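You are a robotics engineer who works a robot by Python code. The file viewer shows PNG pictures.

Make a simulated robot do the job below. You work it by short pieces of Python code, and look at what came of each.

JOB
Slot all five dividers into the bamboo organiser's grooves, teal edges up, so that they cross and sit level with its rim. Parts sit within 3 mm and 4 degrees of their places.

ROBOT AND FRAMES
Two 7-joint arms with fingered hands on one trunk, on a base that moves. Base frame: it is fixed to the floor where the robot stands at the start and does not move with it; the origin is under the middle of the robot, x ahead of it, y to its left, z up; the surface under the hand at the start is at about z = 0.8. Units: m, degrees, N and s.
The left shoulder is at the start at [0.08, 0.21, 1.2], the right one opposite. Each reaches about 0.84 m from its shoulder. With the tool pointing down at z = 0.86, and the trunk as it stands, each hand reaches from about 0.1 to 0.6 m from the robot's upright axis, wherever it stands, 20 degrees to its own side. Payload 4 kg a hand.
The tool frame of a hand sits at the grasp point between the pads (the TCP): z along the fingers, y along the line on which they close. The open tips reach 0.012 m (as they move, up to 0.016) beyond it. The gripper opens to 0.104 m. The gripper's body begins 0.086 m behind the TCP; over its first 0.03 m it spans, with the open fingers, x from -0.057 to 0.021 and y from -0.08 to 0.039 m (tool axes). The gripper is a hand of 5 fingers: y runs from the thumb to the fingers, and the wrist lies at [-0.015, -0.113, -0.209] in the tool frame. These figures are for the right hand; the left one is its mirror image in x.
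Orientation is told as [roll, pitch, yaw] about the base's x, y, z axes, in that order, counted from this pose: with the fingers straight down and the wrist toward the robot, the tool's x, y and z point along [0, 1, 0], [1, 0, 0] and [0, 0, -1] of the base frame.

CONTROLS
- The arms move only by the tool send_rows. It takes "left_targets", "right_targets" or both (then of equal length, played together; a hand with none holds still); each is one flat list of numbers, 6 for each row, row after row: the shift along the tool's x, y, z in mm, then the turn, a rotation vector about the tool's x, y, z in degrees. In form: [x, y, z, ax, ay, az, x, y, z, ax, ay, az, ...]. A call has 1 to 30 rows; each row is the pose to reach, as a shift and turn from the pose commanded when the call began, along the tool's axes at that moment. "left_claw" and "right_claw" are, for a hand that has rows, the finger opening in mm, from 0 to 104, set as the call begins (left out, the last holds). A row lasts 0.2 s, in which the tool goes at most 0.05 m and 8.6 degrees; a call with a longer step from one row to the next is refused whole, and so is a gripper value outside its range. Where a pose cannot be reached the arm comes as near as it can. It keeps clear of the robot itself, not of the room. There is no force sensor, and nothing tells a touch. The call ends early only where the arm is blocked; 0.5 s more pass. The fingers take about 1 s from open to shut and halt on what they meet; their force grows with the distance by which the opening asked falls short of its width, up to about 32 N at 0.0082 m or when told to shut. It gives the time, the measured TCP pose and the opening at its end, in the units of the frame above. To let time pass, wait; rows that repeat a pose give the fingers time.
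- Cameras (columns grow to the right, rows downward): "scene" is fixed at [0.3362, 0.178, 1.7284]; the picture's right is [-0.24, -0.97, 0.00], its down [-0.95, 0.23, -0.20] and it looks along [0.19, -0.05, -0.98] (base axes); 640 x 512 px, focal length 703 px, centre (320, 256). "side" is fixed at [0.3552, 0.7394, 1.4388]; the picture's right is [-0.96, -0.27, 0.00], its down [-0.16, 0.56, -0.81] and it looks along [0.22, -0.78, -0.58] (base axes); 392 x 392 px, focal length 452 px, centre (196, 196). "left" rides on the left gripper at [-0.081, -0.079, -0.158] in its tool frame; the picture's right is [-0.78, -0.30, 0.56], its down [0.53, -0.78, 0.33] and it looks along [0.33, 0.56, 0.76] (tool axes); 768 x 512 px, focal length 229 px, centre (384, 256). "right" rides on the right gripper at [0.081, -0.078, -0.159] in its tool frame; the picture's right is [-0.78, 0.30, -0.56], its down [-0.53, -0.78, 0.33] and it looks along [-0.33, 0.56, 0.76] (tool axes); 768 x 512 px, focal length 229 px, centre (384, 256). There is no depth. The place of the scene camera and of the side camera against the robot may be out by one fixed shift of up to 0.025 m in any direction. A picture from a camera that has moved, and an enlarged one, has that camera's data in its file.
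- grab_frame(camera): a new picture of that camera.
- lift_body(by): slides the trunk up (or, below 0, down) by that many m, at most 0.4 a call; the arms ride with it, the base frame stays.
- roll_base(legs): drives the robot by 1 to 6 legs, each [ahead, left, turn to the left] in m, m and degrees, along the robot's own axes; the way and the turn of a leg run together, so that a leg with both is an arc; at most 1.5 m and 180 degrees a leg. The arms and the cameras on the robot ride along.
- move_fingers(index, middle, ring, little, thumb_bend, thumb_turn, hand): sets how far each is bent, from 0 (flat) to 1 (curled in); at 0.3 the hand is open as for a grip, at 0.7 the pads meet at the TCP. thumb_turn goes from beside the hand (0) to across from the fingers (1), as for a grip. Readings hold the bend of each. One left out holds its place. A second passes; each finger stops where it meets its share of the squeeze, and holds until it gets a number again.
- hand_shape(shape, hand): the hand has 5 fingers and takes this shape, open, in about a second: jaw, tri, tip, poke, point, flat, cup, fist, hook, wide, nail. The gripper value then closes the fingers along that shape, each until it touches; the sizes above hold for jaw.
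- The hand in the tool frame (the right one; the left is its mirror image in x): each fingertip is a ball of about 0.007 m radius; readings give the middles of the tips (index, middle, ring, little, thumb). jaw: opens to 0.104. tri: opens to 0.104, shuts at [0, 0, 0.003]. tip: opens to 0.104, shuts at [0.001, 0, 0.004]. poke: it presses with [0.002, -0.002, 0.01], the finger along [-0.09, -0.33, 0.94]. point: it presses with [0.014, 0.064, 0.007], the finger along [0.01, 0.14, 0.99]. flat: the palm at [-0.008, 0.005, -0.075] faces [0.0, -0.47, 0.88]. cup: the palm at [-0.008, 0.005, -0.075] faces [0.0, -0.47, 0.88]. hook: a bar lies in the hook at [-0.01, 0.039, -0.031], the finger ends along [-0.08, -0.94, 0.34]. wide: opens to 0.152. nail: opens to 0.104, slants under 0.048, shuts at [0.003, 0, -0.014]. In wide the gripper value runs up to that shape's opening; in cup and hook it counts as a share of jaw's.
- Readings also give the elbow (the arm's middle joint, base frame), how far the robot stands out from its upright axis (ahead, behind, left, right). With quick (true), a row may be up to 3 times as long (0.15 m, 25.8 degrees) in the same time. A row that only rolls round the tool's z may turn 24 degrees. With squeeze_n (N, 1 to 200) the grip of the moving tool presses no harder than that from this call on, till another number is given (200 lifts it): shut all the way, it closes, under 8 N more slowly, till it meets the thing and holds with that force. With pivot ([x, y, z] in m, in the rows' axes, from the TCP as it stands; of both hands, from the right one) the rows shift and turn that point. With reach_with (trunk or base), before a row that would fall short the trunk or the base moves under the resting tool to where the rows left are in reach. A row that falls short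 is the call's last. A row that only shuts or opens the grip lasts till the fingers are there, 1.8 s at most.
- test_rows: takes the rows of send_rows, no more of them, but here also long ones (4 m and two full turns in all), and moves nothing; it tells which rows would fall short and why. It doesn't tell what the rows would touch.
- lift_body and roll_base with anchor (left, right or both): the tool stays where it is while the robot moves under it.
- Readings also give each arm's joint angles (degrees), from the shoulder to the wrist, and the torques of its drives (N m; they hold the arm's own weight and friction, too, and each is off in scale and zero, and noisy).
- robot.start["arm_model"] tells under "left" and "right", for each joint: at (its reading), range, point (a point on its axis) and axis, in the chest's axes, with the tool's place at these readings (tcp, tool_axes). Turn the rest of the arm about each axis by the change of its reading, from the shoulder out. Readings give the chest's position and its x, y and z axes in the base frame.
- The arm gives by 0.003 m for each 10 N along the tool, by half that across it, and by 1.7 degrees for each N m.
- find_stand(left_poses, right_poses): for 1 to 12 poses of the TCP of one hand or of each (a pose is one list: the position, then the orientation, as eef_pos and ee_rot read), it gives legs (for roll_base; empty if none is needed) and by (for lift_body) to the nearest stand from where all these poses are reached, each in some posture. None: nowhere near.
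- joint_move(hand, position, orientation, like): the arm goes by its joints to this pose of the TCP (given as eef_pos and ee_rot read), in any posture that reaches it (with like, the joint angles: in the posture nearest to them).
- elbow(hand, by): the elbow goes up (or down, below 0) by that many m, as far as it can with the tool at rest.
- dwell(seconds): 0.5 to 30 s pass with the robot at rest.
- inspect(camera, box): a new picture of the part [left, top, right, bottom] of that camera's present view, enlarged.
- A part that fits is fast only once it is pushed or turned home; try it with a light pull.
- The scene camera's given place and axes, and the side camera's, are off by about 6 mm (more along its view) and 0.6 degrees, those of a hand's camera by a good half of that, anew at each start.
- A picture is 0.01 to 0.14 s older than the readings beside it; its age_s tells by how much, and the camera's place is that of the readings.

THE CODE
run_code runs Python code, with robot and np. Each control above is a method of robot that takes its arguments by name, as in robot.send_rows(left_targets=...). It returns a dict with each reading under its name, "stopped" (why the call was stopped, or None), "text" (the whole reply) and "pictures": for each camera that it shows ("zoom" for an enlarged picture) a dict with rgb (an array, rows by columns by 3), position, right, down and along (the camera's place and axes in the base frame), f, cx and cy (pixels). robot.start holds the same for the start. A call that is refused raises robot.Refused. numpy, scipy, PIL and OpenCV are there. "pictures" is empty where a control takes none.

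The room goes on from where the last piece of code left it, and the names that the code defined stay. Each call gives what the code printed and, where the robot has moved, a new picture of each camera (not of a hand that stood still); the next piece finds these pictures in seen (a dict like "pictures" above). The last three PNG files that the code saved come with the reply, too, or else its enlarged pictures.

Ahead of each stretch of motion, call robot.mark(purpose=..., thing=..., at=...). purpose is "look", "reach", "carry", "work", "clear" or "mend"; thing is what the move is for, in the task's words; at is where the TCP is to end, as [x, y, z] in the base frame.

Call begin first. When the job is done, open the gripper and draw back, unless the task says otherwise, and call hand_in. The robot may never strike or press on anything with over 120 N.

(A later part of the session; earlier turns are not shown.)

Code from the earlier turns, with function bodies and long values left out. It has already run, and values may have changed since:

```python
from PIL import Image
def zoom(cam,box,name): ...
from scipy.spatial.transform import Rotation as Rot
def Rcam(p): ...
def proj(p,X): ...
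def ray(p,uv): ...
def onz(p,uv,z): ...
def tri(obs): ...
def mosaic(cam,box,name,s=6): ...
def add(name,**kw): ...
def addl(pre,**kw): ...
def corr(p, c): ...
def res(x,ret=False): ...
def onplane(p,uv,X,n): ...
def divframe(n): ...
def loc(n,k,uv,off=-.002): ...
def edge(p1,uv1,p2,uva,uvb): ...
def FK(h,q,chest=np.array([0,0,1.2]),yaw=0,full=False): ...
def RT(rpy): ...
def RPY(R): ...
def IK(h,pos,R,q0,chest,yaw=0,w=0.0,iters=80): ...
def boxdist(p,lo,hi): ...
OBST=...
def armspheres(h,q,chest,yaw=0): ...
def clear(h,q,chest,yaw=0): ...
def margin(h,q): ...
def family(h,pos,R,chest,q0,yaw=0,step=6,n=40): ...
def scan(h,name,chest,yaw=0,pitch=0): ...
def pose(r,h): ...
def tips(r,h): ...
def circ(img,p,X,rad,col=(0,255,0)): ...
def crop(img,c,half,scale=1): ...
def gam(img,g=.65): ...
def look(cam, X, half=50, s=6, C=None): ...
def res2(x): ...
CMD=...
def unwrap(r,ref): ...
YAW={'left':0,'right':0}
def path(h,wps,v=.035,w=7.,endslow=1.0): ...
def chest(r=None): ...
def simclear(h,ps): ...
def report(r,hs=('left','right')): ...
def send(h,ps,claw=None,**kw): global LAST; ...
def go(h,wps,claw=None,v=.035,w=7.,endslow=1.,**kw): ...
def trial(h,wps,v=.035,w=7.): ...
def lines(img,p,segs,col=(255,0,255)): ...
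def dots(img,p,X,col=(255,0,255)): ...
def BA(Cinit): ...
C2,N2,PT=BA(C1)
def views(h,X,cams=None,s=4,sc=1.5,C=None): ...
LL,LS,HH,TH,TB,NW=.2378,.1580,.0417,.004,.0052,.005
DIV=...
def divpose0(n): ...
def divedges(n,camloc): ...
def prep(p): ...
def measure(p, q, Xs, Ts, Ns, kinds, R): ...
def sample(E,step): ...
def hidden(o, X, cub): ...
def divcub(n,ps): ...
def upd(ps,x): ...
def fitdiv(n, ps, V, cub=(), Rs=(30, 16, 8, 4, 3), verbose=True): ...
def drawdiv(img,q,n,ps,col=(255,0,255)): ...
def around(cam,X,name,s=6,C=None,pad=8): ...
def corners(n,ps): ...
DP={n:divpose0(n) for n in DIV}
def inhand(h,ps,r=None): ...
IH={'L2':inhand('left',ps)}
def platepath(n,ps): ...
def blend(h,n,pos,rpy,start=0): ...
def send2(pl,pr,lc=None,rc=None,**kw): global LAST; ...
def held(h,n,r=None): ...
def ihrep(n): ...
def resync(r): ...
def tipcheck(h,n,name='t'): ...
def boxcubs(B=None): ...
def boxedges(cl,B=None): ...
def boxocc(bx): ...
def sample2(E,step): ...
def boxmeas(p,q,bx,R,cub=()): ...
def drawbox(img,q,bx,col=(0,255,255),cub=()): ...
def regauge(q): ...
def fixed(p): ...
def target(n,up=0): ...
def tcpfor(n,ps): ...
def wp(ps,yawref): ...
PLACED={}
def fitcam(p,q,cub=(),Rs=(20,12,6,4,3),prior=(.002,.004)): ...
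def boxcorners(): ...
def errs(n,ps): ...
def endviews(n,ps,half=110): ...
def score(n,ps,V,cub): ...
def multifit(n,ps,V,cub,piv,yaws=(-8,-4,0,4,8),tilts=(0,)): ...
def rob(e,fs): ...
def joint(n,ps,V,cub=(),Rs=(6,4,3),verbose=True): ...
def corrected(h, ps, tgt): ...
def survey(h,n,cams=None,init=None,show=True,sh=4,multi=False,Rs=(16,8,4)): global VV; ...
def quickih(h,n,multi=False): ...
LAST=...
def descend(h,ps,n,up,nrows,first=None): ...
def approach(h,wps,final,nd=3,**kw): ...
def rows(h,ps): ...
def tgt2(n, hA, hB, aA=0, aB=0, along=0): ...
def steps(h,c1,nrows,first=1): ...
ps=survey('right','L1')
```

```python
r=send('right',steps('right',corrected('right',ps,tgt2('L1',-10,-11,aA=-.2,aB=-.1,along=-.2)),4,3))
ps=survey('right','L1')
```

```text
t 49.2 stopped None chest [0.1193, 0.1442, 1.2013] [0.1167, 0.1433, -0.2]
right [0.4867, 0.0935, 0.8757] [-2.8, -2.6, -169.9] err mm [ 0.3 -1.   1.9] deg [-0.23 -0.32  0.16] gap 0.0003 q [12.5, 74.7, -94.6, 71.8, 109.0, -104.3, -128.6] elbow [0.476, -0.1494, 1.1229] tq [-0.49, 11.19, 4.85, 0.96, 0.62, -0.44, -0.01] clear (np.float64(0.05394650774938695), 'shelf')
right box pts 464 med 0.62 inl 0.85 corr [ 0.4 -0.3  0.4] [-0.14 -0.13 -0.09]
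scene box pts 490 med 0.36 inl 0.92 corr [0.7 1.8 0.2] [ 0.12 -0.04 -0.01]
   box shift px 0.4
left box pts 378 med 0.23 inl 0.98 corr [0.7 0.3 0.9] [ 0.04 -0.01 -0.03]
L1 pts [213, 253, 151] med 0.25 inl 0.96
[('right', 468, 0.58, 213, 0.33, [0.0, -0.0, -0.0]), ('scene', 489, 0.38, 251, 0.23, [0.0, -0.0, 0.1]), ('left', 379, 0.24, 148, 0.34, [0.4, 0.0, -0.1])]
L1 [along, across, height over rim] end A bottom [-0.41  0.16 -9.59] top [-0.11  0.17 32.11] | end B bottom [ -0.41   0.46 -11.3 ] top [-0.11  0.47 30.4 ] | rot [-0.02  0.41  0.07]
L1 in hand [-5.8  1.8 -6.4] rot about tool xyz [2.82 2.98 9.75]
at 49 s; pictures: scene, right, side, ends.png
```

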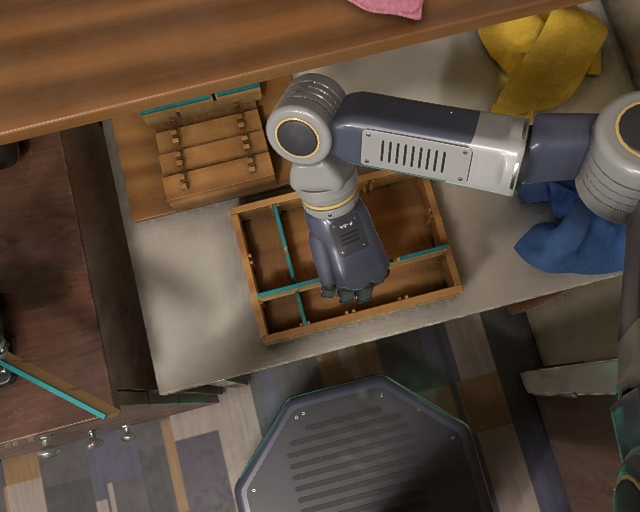

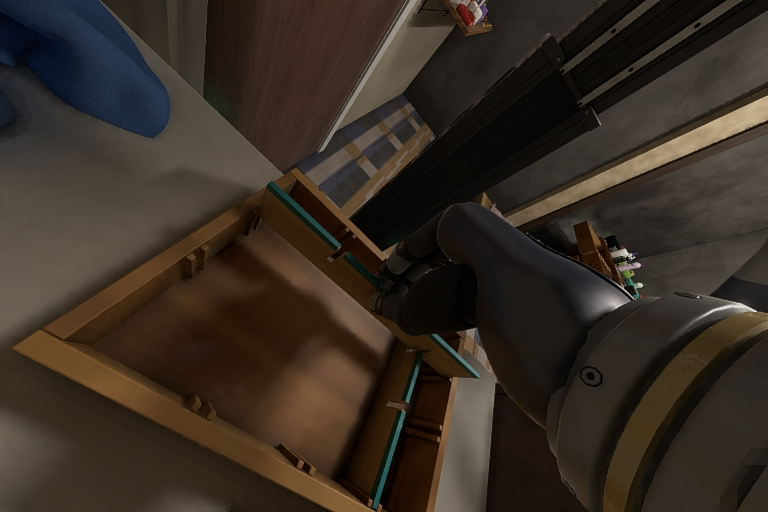

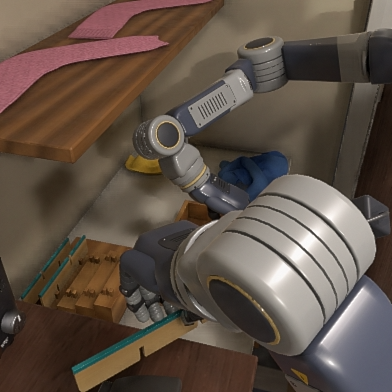

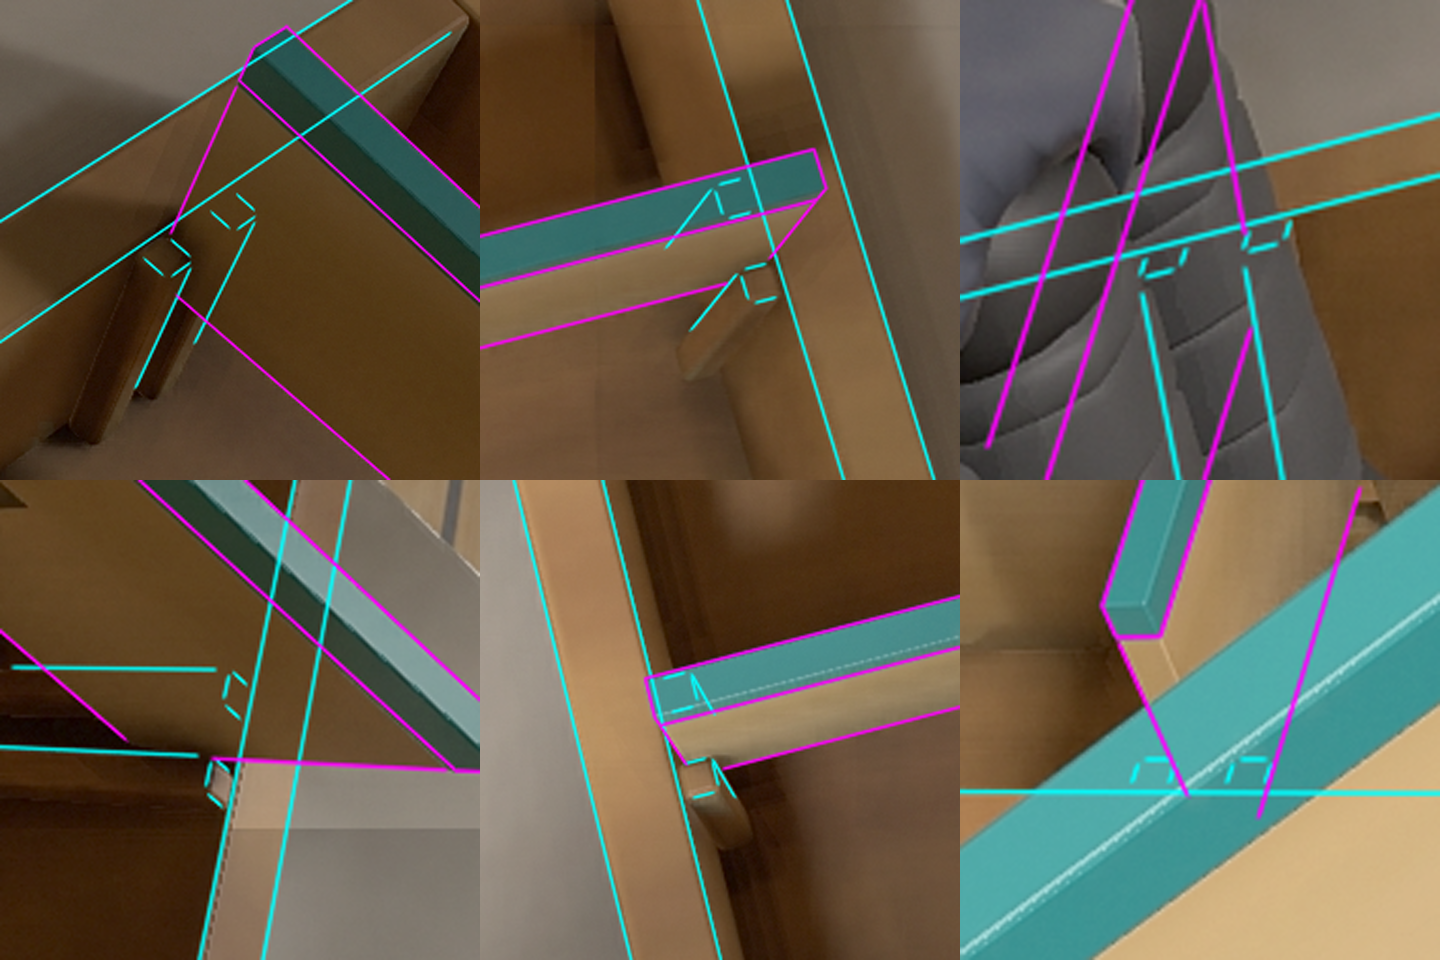

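```python
robot.mark(purpose='work',thing='long divider with two top notches, pressed home',at=[.4865,.094,.842])
r=send('right',steps('right',corrected('right',ps,tgt2('L1',-HH*1000-2.5,-HH*1000-2.5,aA=0,aB=0,along=0)),6,2))
ps=survey('right','L1')
```

```text
t 50.8 stopped None chest [0.1198, 0.1438, 1.2004] [0.1167, 0.1433, -0.2]
right [0.4856, 0.0954, 0.8431] [-3.3, -2.5, -170.1] err mm [-1.1  0.7  3.1] deg [-0.13 -0.36  0.  ] gap 0.0003 q [12.1, 71.0, -95.8, 69.0, 105.8, -102.0, -131.4] elbow [0.4706, -0.146, 1.1033] tq [-0.37, 10.13, 3.67, 0.82, 0.25, 0.14, -0.12] clear (np.float64(0.0802157544789478), 'shelf')
right box pts 459 med 0.52 inl 0.88 corr [-0.  -1.6  0.2] [-0.13 -0.21 -0.12]
scene box pts 487 med 0.36 inl 0.93 corr [1.1 0.9 0.1] [ 0.06 -0.04 -0.07]
   box shift px 3.0
left box pts 369 med 0.24 inl 0.99 corr [-0.4 -0.6  1.3] [ 0.22  0.07 -0.05]
L1 pts [176, 217, 77] med 0.28 inl 0.85
[('right', 458, 0.52, 173, 0.12, [0.1, -0.1, 0.0]), ('scene', 499, 0.37, 214, 0.36, [0.0, -0.1, -0.0]), ('left', 373, 0.25, 77, 0.21, [0.1, 0.1, 0.0])]
L1 [along, across, height over rim] end A bottom [ -0.05   0.27 -41.25] top [-0.02  0.19  0.45] | end B bottom [ -0.05   0.31 -41.41] top [-0.02  0.23  0.29] | rot [0.11 0.04 0.01]
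L1 in hand [-4.   1.  -8.2] rot about tool xyz [2.66 3.11 9.6 ]
at 51 s; pictures: scene, right, side, ends.png
```

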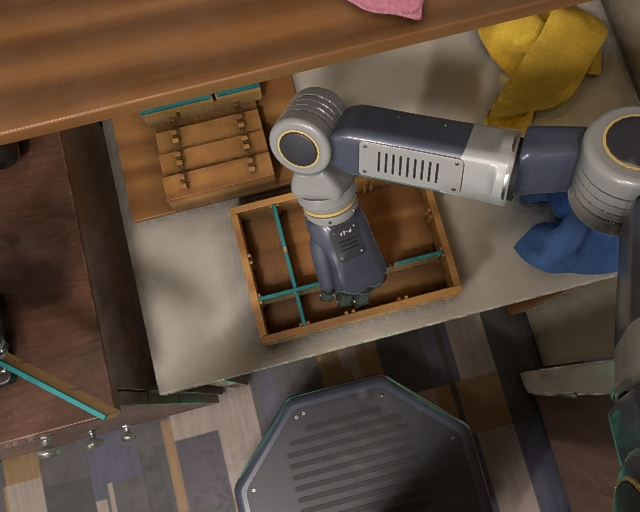

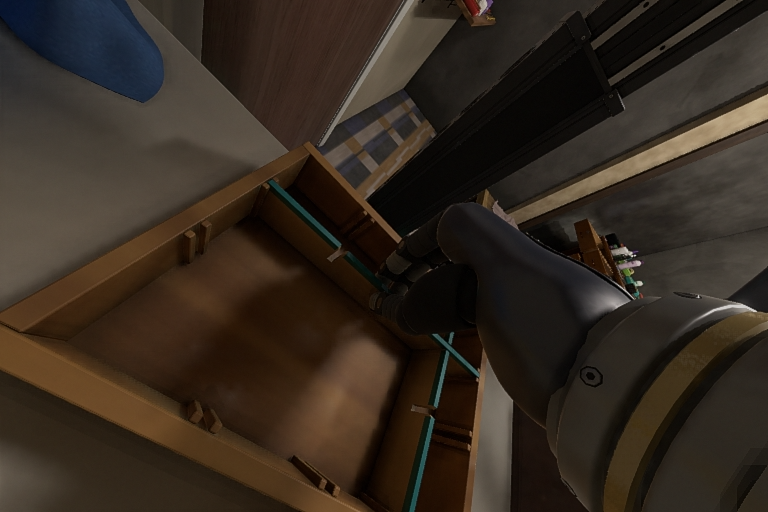

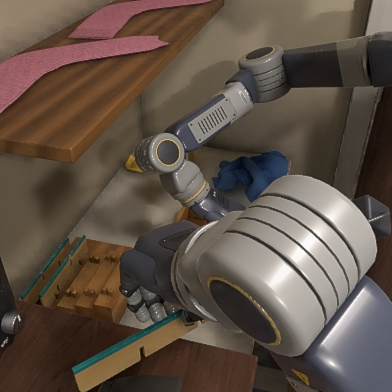

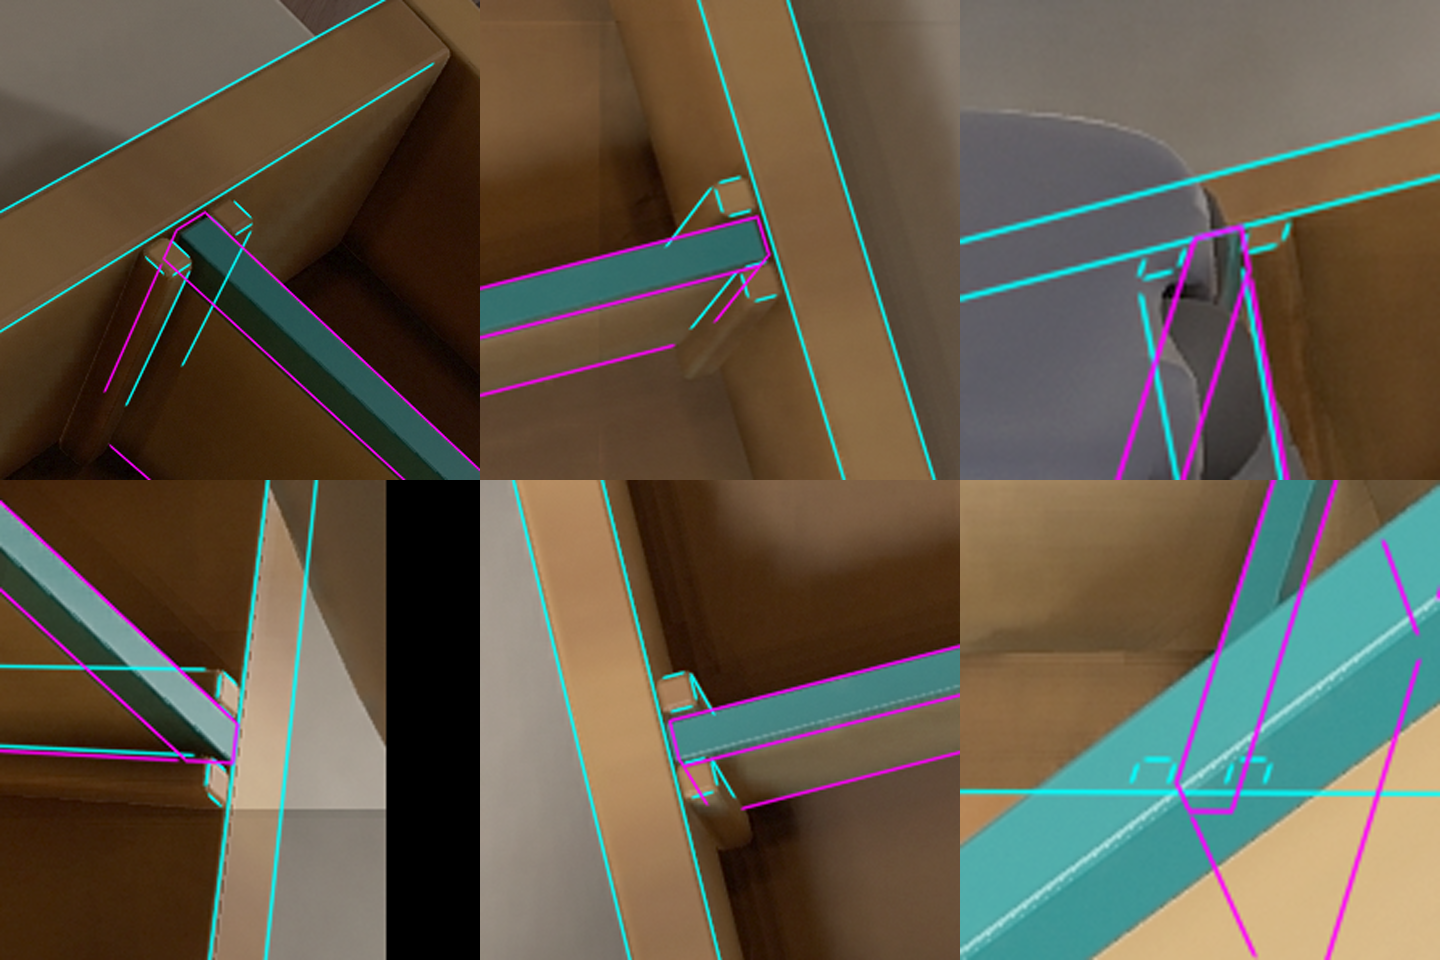

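```python
PLACED['L1']=ps
robot.mark(purpose='clear',thing='long divider with two top notches',at=[.486,.096,.88])
r=send('right',[(CMD['right'][0]+[0,0,.002],CMD['right'][1])]*2,claw=16)
del IH['L1'];YAW['right']=190
print(DP['S2'][0])
wps=[([.4867,.096,.872],[-2,-2.5,188]),([.495,.11,.895],[0,-4,150]),([.56,.15,.908],[0,-8,85]),([.71,.218,.905],[0,-6,12]),([.7568,.2315,.881],[0,-2.5,2])]
ps_,Q=approach('right',wps,[.7568,.2315,.857],v=.032,w=8.4,endslow=0);print(len(ps_));print(simclear('right',ps_));print(Q.round(3))
print(robot.test_rows(right_targets=rows('right',ps_[:30]))['text'])
```

```text
t 51.7 stopped None chest [0.1217, 0.1437, 1.2014] [0.1167, 0.1434, -0.2]
right [0.4863, 0.0946, 0.8417] [-3.3, -2.5, -170.2] err mm [-0.4 -0.1 -0.3] deg [-0.13 -0.36 -0.1 ] gap 0.0128 q [12.0, 71.0, -95.8, 68.9, 105.7, -101.9, -131.5] elbow [0.4702, -0.1466, 1.1049] tq [0.26, 11.52, 4.66, 1.85, 0.67, -0.55, 0.05] clear (np.float64(0.07858537185213901), 'shelf')
[0.75501373 0.23002852 0.86496733]
28
([(73, 'shelf', 13, np.float64(0.0)), (53, 'shelf', 13, np.float64(0.0)), (47, 'shelf', 15, np.float64(0.0)), (45, 'shelf', 17, np.float64(0.0)), (45, 'shelf', 20, np.float64(0.0)), (45, 'shelf', 24, np.float64(0.0)), (45, 'shelf', 27, np.float64(0.0)), (45, 'shelf', 31, np.float64(0.0)), (44, 'shelf', 34, np.float64(0.0)), (44, 'shelf', 38, np.float64(0.0)), (45, 'shelf', 43, np.float64(0.0)), (47, 'shelf', 47, np.float64(0.0)), (50, 'shelf', 52, np.float64(0.0)), (54, 'shelf', 54, np.float64(0.0)), (58, 'shelf', 53, np.float64(0.0)), (61, 'shelf', 52, np.float64(0.0)), (64, 'shelf', 52, np.float64(0.0)), (65, 'shelf', 53, np.float64(0.0)), (64, 'shelf', 55, np.float64(0.0)), (61, 'shelf', 52, np.float64(0.0)), (55, 'shelf', 49, np.float64(0.0)), (48, 'shelf', 46, np.float64(0.0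)), (45, 'shelf', 45, np.float64(0.0)), (20, 'bracket', 47, np.float64(0.0)), (14, 'bracket', 46, np.float64(0.0)), (20, 'bracket', 45, np.float64(0.0)), (28, 'bracket', 44, np.float64(0.0)), (32, 'bracket', 44, np.float64(0.0))], array([-11.41829524,  63.71954495, -65.49093566,  45.75361664,  21.95247525, -63.88247814,  58.39386376]))
[[  0.487   0.095   0.851  -3.067  -2.701 189.746]
 [  0.487   0.097   0.876  -1.68   -2.529 186.423]
 [  0.488   0.1     0.884  -0.911  -2.821 177.911]
 [  0.49    0.103   0.889  -0.461  -3.158 169.377]
 [  0.492   0.106   0.892  -0.162  -3.516 160.837]
 [  0.494   0.109   0.894  -0.009  -3.894 152.295]
 [  0.498   0.113   0.897   0.     -4.35  143.754]
 [  0.503   0.117   0.9     0.     -4.965 135.224]
 [  0.511   0.122   0.902   0.     -5.658 126.699]
 [  0.519   0.127   0.904   0.     -6.36  118.175]
 [  0.529   0.133   0.906   0.     -7.005 109.647]
 [  0.539   0.139   0.907   0.     -7.535 101.111]
 [  0.55    0.145   0.908   0.     -7.888  92.565]
 [  0.561   0.151   0.908   0.     -8.     84.014]
 [  0.574   0.157   0.908   0.     -7.966  75.461]
 [  0.587   0.164   0.908   0.     -7.886  66.909]
 [  0.602   0.172   0.908   0.     -7.764  58.357]
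 [  0.618   0.18    0.908   0.     -7.6    49.806]
 [  0.635   0.188   0.907   0.     -7.39   41.255]
 [  0.654   0.196   0.907   0.     -7.124  32.707]
 [  0.674   0.205   0.906   0.     -6.777  24.161]
 [  0.698   0.214   0.906   0.     -6.292  15.622]
 [  0.727   0.223   0.9     0.     -5.122   7.646]
 [  0.749   0.23    0.886   0.     -3.181   3.16 ]
 [  0.757   0.232   0.881   0.     -2.5     2.   ]]
every row is in reach
right fingertips at the last pose, as now bent (base frame): [[0.771, 0.238, 0.855], [0.77, 0.221, 0.855], [0.769, 0.204, 0.859], [0.769, 0.189, 0.871], [0.743, 0.231, 0.855]]
at 52 s; pictures: scene, right, side
```

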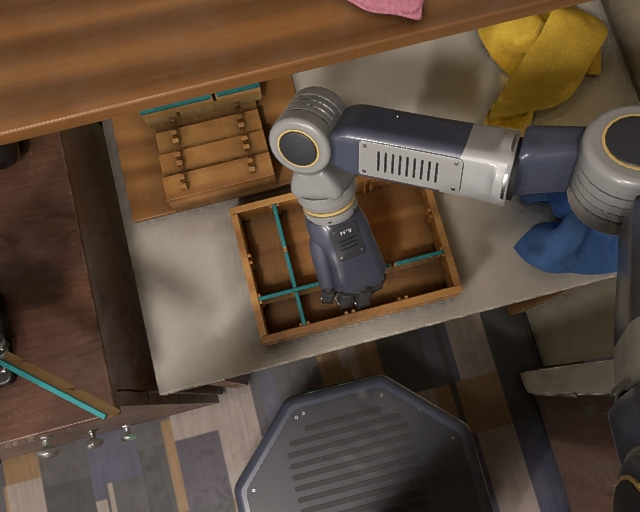

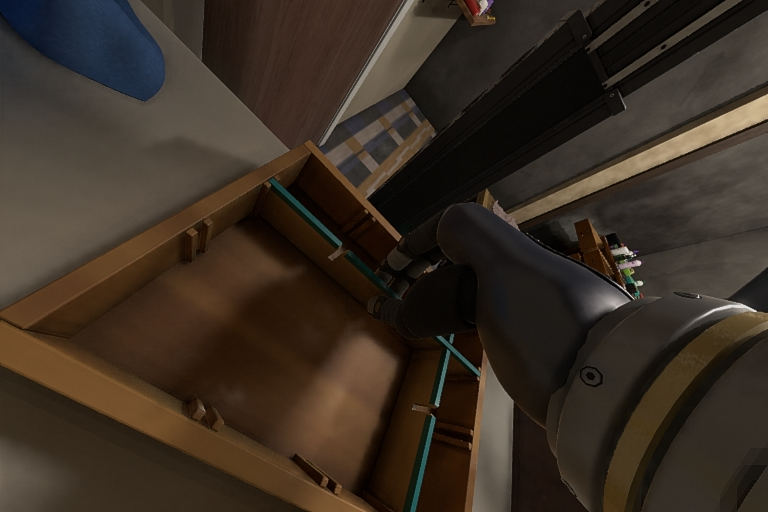

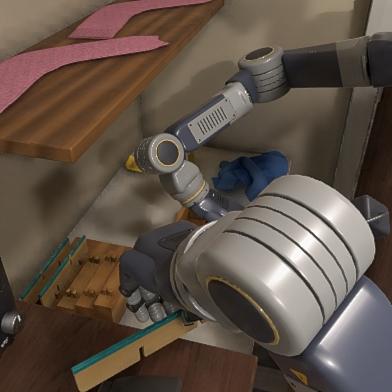

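```python
OBST['bracket']=([.76,.29,1.07],[.84,.325,1.19]);OBST['bracket2']=([.66,.29,1.13],[.84,.325,1.19])
wps[-1]=([.7565,.2315,.881],[0,-2.5,2])
ps_,Q=approach('right',wps,[.7565,.2315,.857],v=.032,w=8.4,endslow=0)
robot.mark(purpose='reach',thing='short divider with its bottom notch on the left',at=[.7555,.2315,.858])
r=send('right',ps_);YAW['right']=2
def check(h,n):
    a=around(h,np.r_[corners(n,DP[n]),tips(LAST,h)],'a',s=5,pad=16);q=corr(a,C2[h]);best=None
    cub=[divcub(m,DP[m]) for m in DP if m!=n and m not in IH and m not in PLACED]
    for dx in(-.003,0,.003):
        p1=fitdiv(n,(DP[n][0]+DP[n][1][:,0]*dx,DP[n][1]),[(a,q)],cub,Rs=(26,16,8,4,3),verbose=False);sc=score(n,p1,[(a,q)],cub)
        if best is None or sc>best[0]: best=(sc,p1)
    ps=best[1];print('score',best[0],'plate in tool',(inhand(h,ps)[0]*1000).round(1),'seen minus map',((ps[0]-DP[n][0])*1000).round(1),np.degrees(Rot.from_matrix(ps[1]@DP[n][1].T).as_rotvec()).round(2))
    img=gam(a['rgb']);drawdiv(img,q,n,ps);circ(img,q,tips(LAST,h),.007);Image.fromarray(img).save('a.png');return ps
quickih('left','L2');ps=check('right','S2')
```

```text
t 57.8 stopped None chest [0.12, 0.1437, 1.199] [0.1167, 0.1433, -0.2]
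right [0.7563, 0.2307, 0.8587] [0.0, -2.8, 2.1] err mm [-0.2 -0.8  1.7] deg [ 0.01 -0.3   0.1 ] gap 0.0156 q [-8.1, 71.0, -83.6, 47.7, 35.4, -61.1, 66.0] elbow [0.4772, -0.0503, 1.0978] tq [-0.45, 15.5, 4.3, 1.7, -0.59, 0.45, -0.05] clear (np.float64(0.047988498274687), 'wall')
L2 in hand [-3.2  0.5 -5.8] rot about tool xyz [ 2.73 -1.36 -5.04]
score 151 plate in tool [-0.3  0.4 -6.5] seen minus map [1.3 0.4 0.3] [ 0.11 -0.62 -0.14]
at 58 s; pictures: scene, right, side, a.png
```

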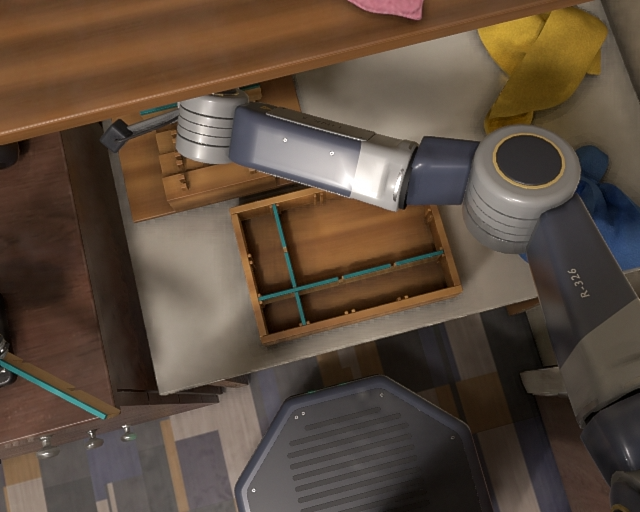

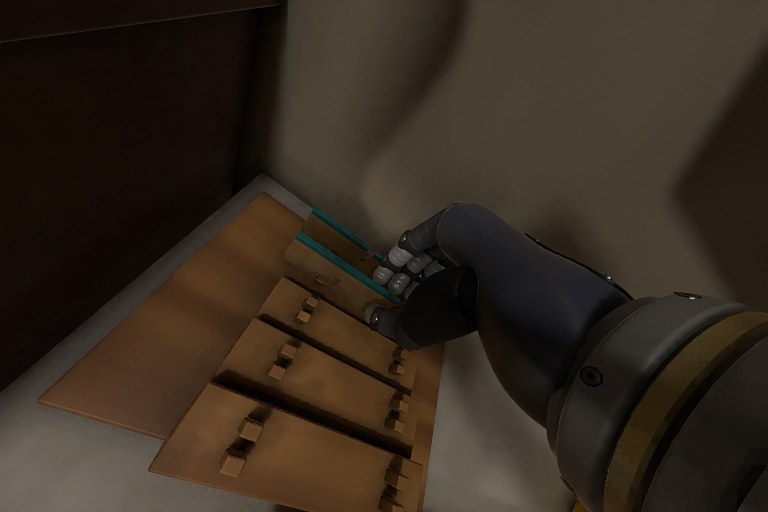

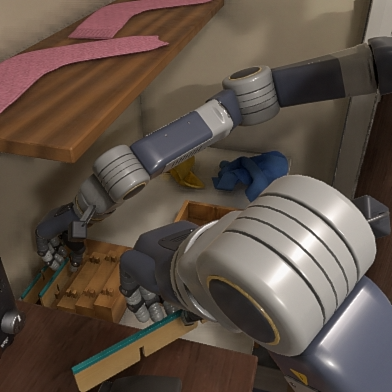

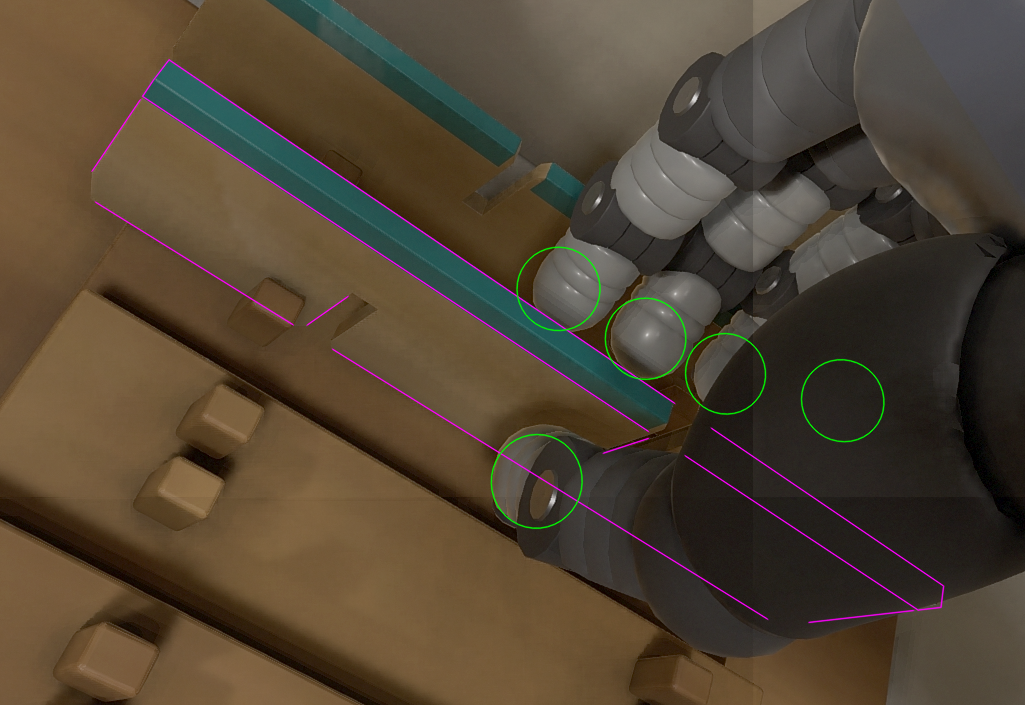

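```python
r=send('right',[CMD['right']],claw=0,squeeze_n=15)
ps=check('right','S2');IH['S2']=inhand('right',ps);ihrep('S2')
IH['S2']=(np.array([-.0008,0,-.0065]),Rot.from_rotvec(np.radians([2.6,.5,8.3])).as_matrix()@np.diag([-1,1,-1.]))
hv=wp(tcpfor('S2',target('S2',HH+.009)),96);print(hv)
c0=CMD['right'][0]
wps=[(c0+[0,0,.027],[0,-2.5,2]),([.735,.226,.915],[0,-9,4]),([.66,.195,.934],[0,-8,30]),(hv[0]+[.016,.008,.022],hv[1]-[0,1,8]),hv]
ps_,Q=path('right',wps,v=.028,w=7.5)
ps_=[(c0+[0,0,.005],CMD['right'][1]),(c0+[0,0,.016],CMD['right'][1])]+ps_[1:]
print(len(ps_));print(simclear('right',ps_))
print(robot.test_rows(right_targets=rows('right',ps_))['text'])
for c_ in platepath('S2',ps_): print(c_[[1,3]].round(3).tolist())
```

```text
t 58.9 stopped None chest [0.1201, 0.1438, 1.199] [0.1167, 0.1433, -0.2]
right [0.7563, 0.2309, 0.8588] [0.0, -2.8, 2.2] err mm [-0.2 -0.6  1.8] deg [ 0.01 -0.3   0.2 ] gap 0.0 q [-8.1, 71.1, -83.6, 47.8, 35.5, -61.1, 65.9] elbow [0.481, -0.0467, 1.0962] tq [0.28, 15.3, 3.97, 1.67, -0.73, 0.49, 0.03] clear (np.float64(0.04796855298834758), 'wall')
score 165 plate in tool [-0.5 -0.9 -5.8] seen minus map [ 0.1  0.3 -0.4] [ 0.42 -1.71 -0.83]
S2 in hand [-0.5 -0.9 -5.8] rot about tool xyz [0.82 0.33 2.82]
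(array([0.51768928, 0.11304223, 0.89539735]), array([-0.68673294, -2.55469325, 98.53678841]))
19
([(46, 'wall', 44, np.float64(0.0)), (46, 'wall', 45, np.float64(0.0)), (47, 'wall', 47, np.float64(0.0)), (42, 'shelf', 47, np.float64(0.0)), (36, 'shelf', 45, np.float64(0.0)), (36, 'shelf', 47, np.float64(0.0)), (38, 'shelf', 50, np.float64(0.0)), (42, 'shelf', 53, np.float64(0.0)), (45, 'shelf', 54, np.float64(0.0)), (46, 'shelf', 52, np.float64(0.0)), (47, 'shelf', 50, np.float64(0.0)), (46, 'shelf', 49, np.float64(0.0)), (45, 'shelf', 49, np.float64(0.0)), (44, 'shelf', 49, np.float64(0.0)), (44, 'shelf', 49, np.float64(0.0)), (44, 'shelf', 49, np.float64(0.0)), (49, 'shelf', 48, np.float64(0.0)), (57, 'shelf', 46, np.float64(0.0)), (60, 'shelf', 46, np.float64(0.0))], array([ 40.40835182,  61.16744376, -85.54192351,  96.387401  ,  90.33957945, -69.31596396, -49.44786317]))
every row is in reach
right fingertips at the last pose, as now bent (base frame): [[0.51, 0.119, 0.892], [0.527, 0.122, 0.894], [0.544, 0.122, 0.896], [0.559, 0.123, 0.909], [0.518, 0.106, 0.893]]
[[0.765, 0.31, 0.828], [0.748, 0.153, 0.826]]
[[0.765, 0.31, 0.839], [0.748, 0.153, 0.837]]
[[0.765, 0.31, 0.853], [0.747, 0.153, 0.851]]
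[[0.752, 0.306, 0.877], [0.738, 0.149, 0.873]]
[[0.723, 0.3, 0.89], [0.722, 0.142, 0.885]]
[[0.692, 0.291, 0.896], [0.711, 0.134, 0.892]]
[[0.663, 0.281, 0.9], [0.701, 0.128, 0.895]]
[[0.635, 0.27, 0.901], [0.693, 0.123, 0.897]]
[[0.608, 0.257, 0.901], [0.684, 0.119, 0.897]]
[[0.582, 0.243, 0.9], [0.676, 0.115, 0.896]]
[[0.559, 0.227, 0.898], [0.667, 0.112, 0.895]]
[[0.537, 0.21, 0.897], [0.659, 0.11, 0.894]]
[[0.516, 0.193, 0.894], [0.65, 0.109, 0.892]]
[[0.496, 0.175, 0.892], [0.64, 0.109, 0.89]]
[[0.478, 0.157, 0.889], [0.629, 0.109, 0.888]]
[[0.462, 0.138, 0.884], [0.617, 0.11, 0.884]]
[[0.448, 0.123, 0.876], [0.606, 0.112, 0.875]]
[[0.441, 0.115, 0.864], [0.599, 0.113, 0.864]]
[[0.439, 0.113, 0.86], [0.597, 0.113, 0.86]]
at 59 s; pictures: scene, right, side, a.png
```

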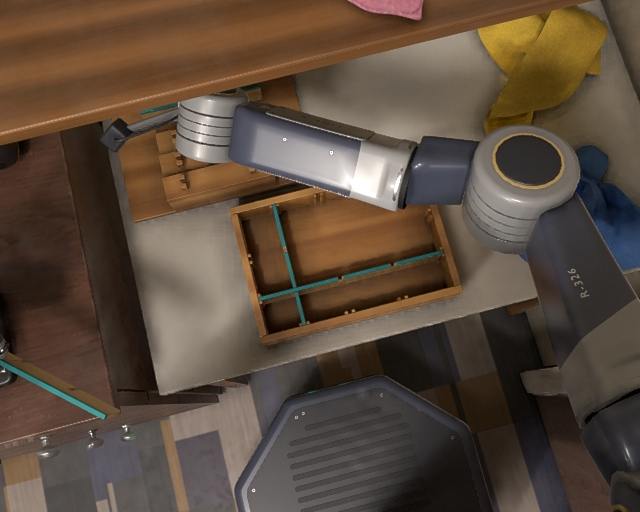

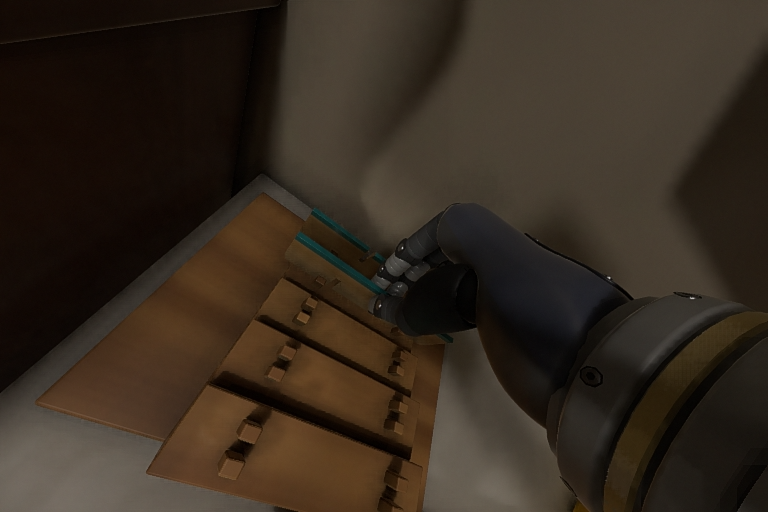

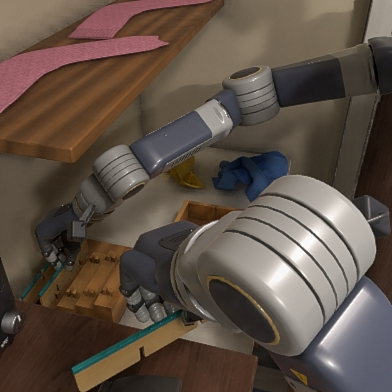

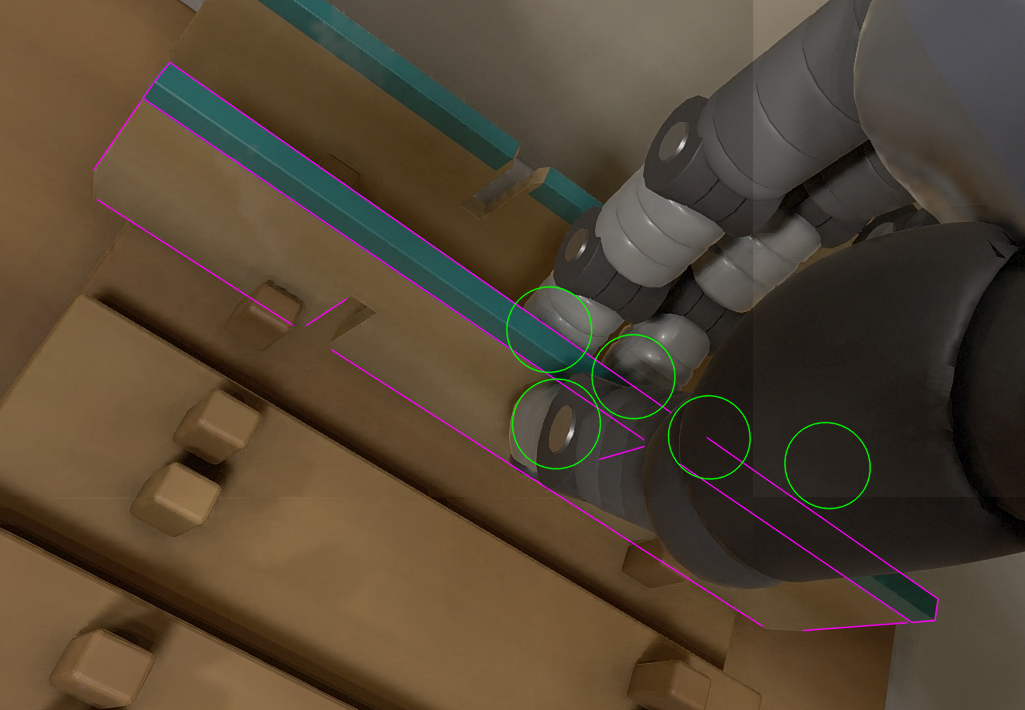

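```python
robot.mark(purpose='carry',thing='short divider with its bottom notch on the left',at=[.5177,.113,.845])
r=send('right',ps_);YAW['right']=98
quickih('left','L2')
ps=survey('right','S2',multi=True)
```

```text
t 63.0 stopped None chest [0.121, 0.1443, 1.1985] [0.1167, 0.1433, -0.2]
right [0.5176, 0.1115, 0.8945] [-0.9, -2.5, 98.3] err mm [-0.1 -1.5 -0.9] deg [-0.02 -0.22 -0.25] gap 0.0 q [40.9, 73.2, -96.1, 97.3, 101.4, -57.2, -50.5] elbow [0.4018, -0.2728, 1.1122] tq [0.4, 9.0, 5.62, 2.2, 0.65, 0.59, -0.03] clear (np.float64(0.05974503584560197), 'shelf')
L2 in hand [-3.3  0.6 -5.7] rot about tool xyz [ 2.76 -1.47 -5.01]
right box pts 438 med 0.4 inl 0.86 corr [-0.7 -1.4 -1.4] [-0.08 -0.23 -0.06]
scene box pts 413 med 0.34 inl 0.95 corr [2.  0.6 0. ] [ 0.05 -0.1  -0.05]
   box shift px 3.0
left box pts 381 med 0.21 inl 0.98 corr [ 1.4 -0.2  2.1] [ 0.01 -0.    0.  ]
S2 pts [178, 122, 184] med 0.31 inl 0.99
[('right', 448, 0.44, 178, 0.39, [-0.0, 0.0, 0.0]), ('scene', 418, 0.34, 121, 0.25, [-0.1, 0.0, 0.0]), ('left', 378, 0.21, 184, 0.31, [-0.5, -0.6, -0.3])]
S2 [along, across, height over rim] end A bottom [-0.63  1.93  8.5 ] top [-1.38  2.03 50.19] | end B bottom [-0.71 -1.87 11.32] top [-1.45 -1.77 53.01] | rot [-0.12 -1.02 -1.38]
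S2 in hand [ 0.2  1.9 -8.2] rot about tool xyz [ 2.76 -0.32  9.41]
at 63 s; pictures: scene, right, side, ends.png
```

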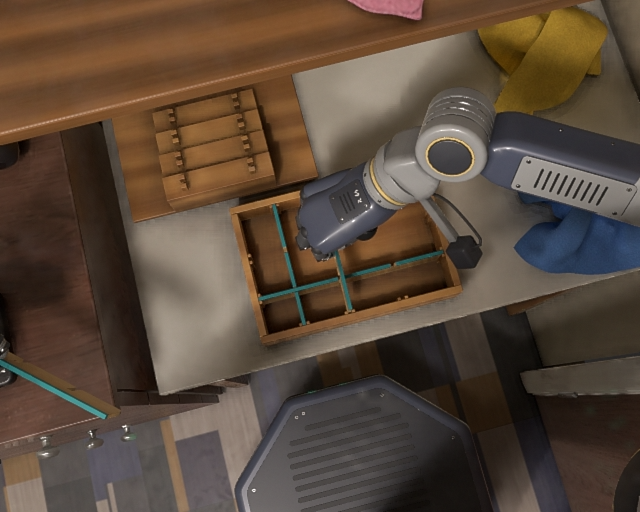

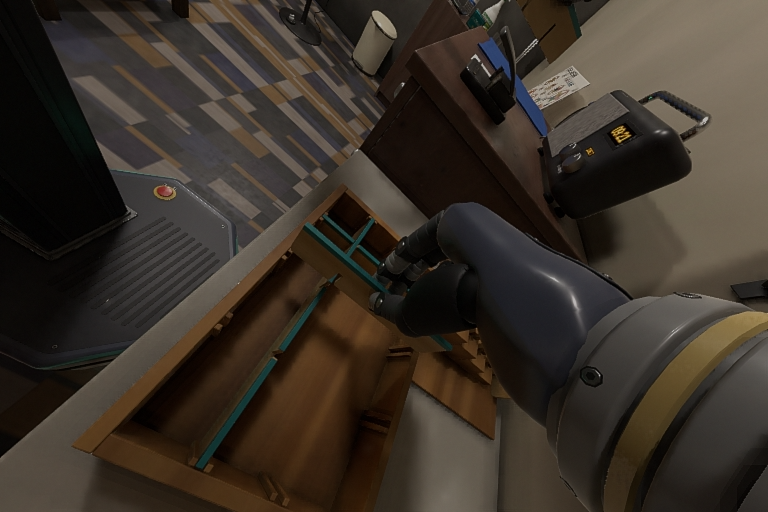

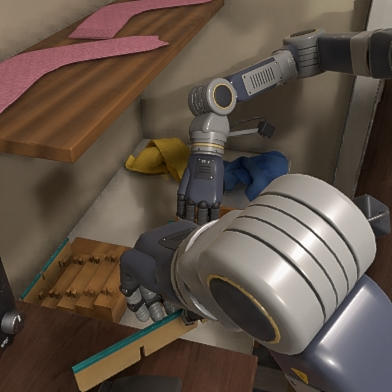

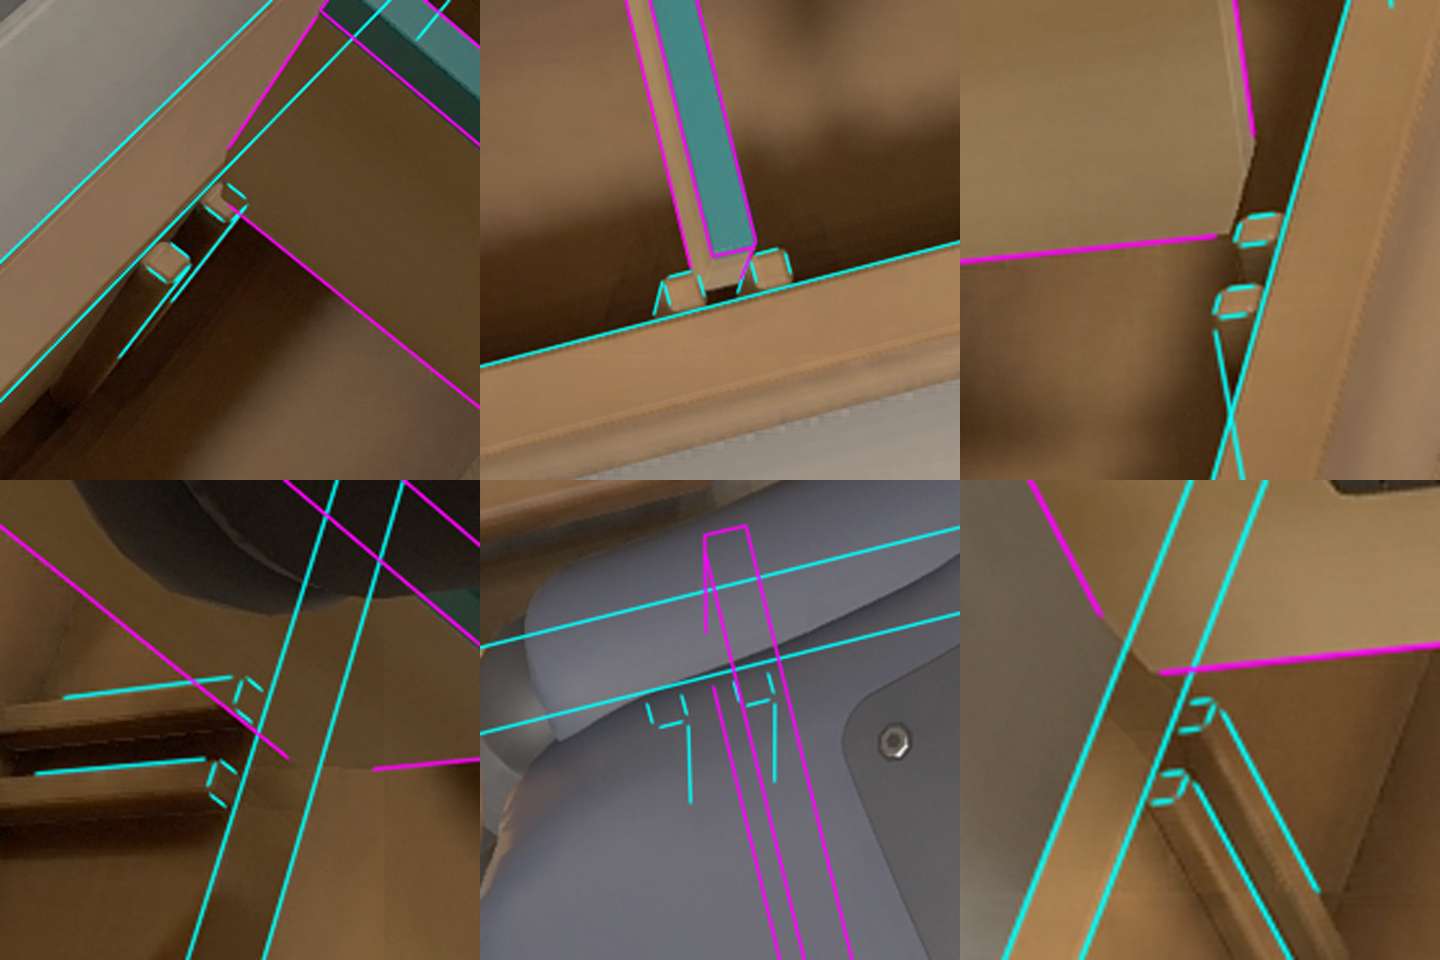

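```python
OBST['rwall']=([.2,-1,0],[1,-.355,2])
r=send('right',steps('right',corrected('right',ps,tgt2('S2',2,4,along=.1)),2,1))
ps=survey('right','S2')
```

```text
t 63.8 stopped None chest [0.1209, 0.1442, 1.1986] [0.1167, 0.1433, -0.2]
right [0.519, 0.1135, 0.8901] [-0.8, -2.7, 99.9] err mm [0.3 0.6 1.6] deg [ 0.05 -0.38 -0.02] gap 0.0 q [40.6, 72.3, -96.2, 95.9, 101.8, -58.1, -53.2] elbow [0.4017, -0.2679, 1.1078] tq [0.1, 9.11, 5.62, 1.81, 0.52, 0.63, -0.03] clear (np.float64(0.03532086028155927), 'rwall')
right box pts 429 med 0.41 inl 0.87 corr [-0.7 -1.7 -0.4] [-0.09 -0.21 -0.08]
scene box pts 431 med 0.35 inl 0.94 corr [1.9 0.6 0.1] [ 0.05 -0.1  -0.05]
   box shift px 3.0
left box pts 368 med 0.2 inl 0.99 corr [1.2 0.1 2.3] [ 0.03  0.01 -0.02]
S2 pts [178, 119, 175] med 0.22 inl 0.95
[('right', 430, 0.4, 175, 0.31, [0.0, -0.1, 0.0]), ('scene', 431, 0.36, 119, 0.2, [0.0, -0.0, 0.0]), ('left', 377, 0.18, 176, 0.32, [-0.2, -0.3, -0.2])]
S2 [along, across, height over rim] end A bottom [ 1.49  4.79 -0.06] top [-0.08  5.01 41.61] | end B bottom [ 1.   -6.16  5.95] top [-0.58 -5.94 47.62] | rot [-0.23 -2.18 -3.98]
S2 in hand [ 1.  -0.7 -5.8] rot about tool xyz [ 3.2  -1.68 13.58]
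at 64 s; pictures: scene, right, side, ends.png
```

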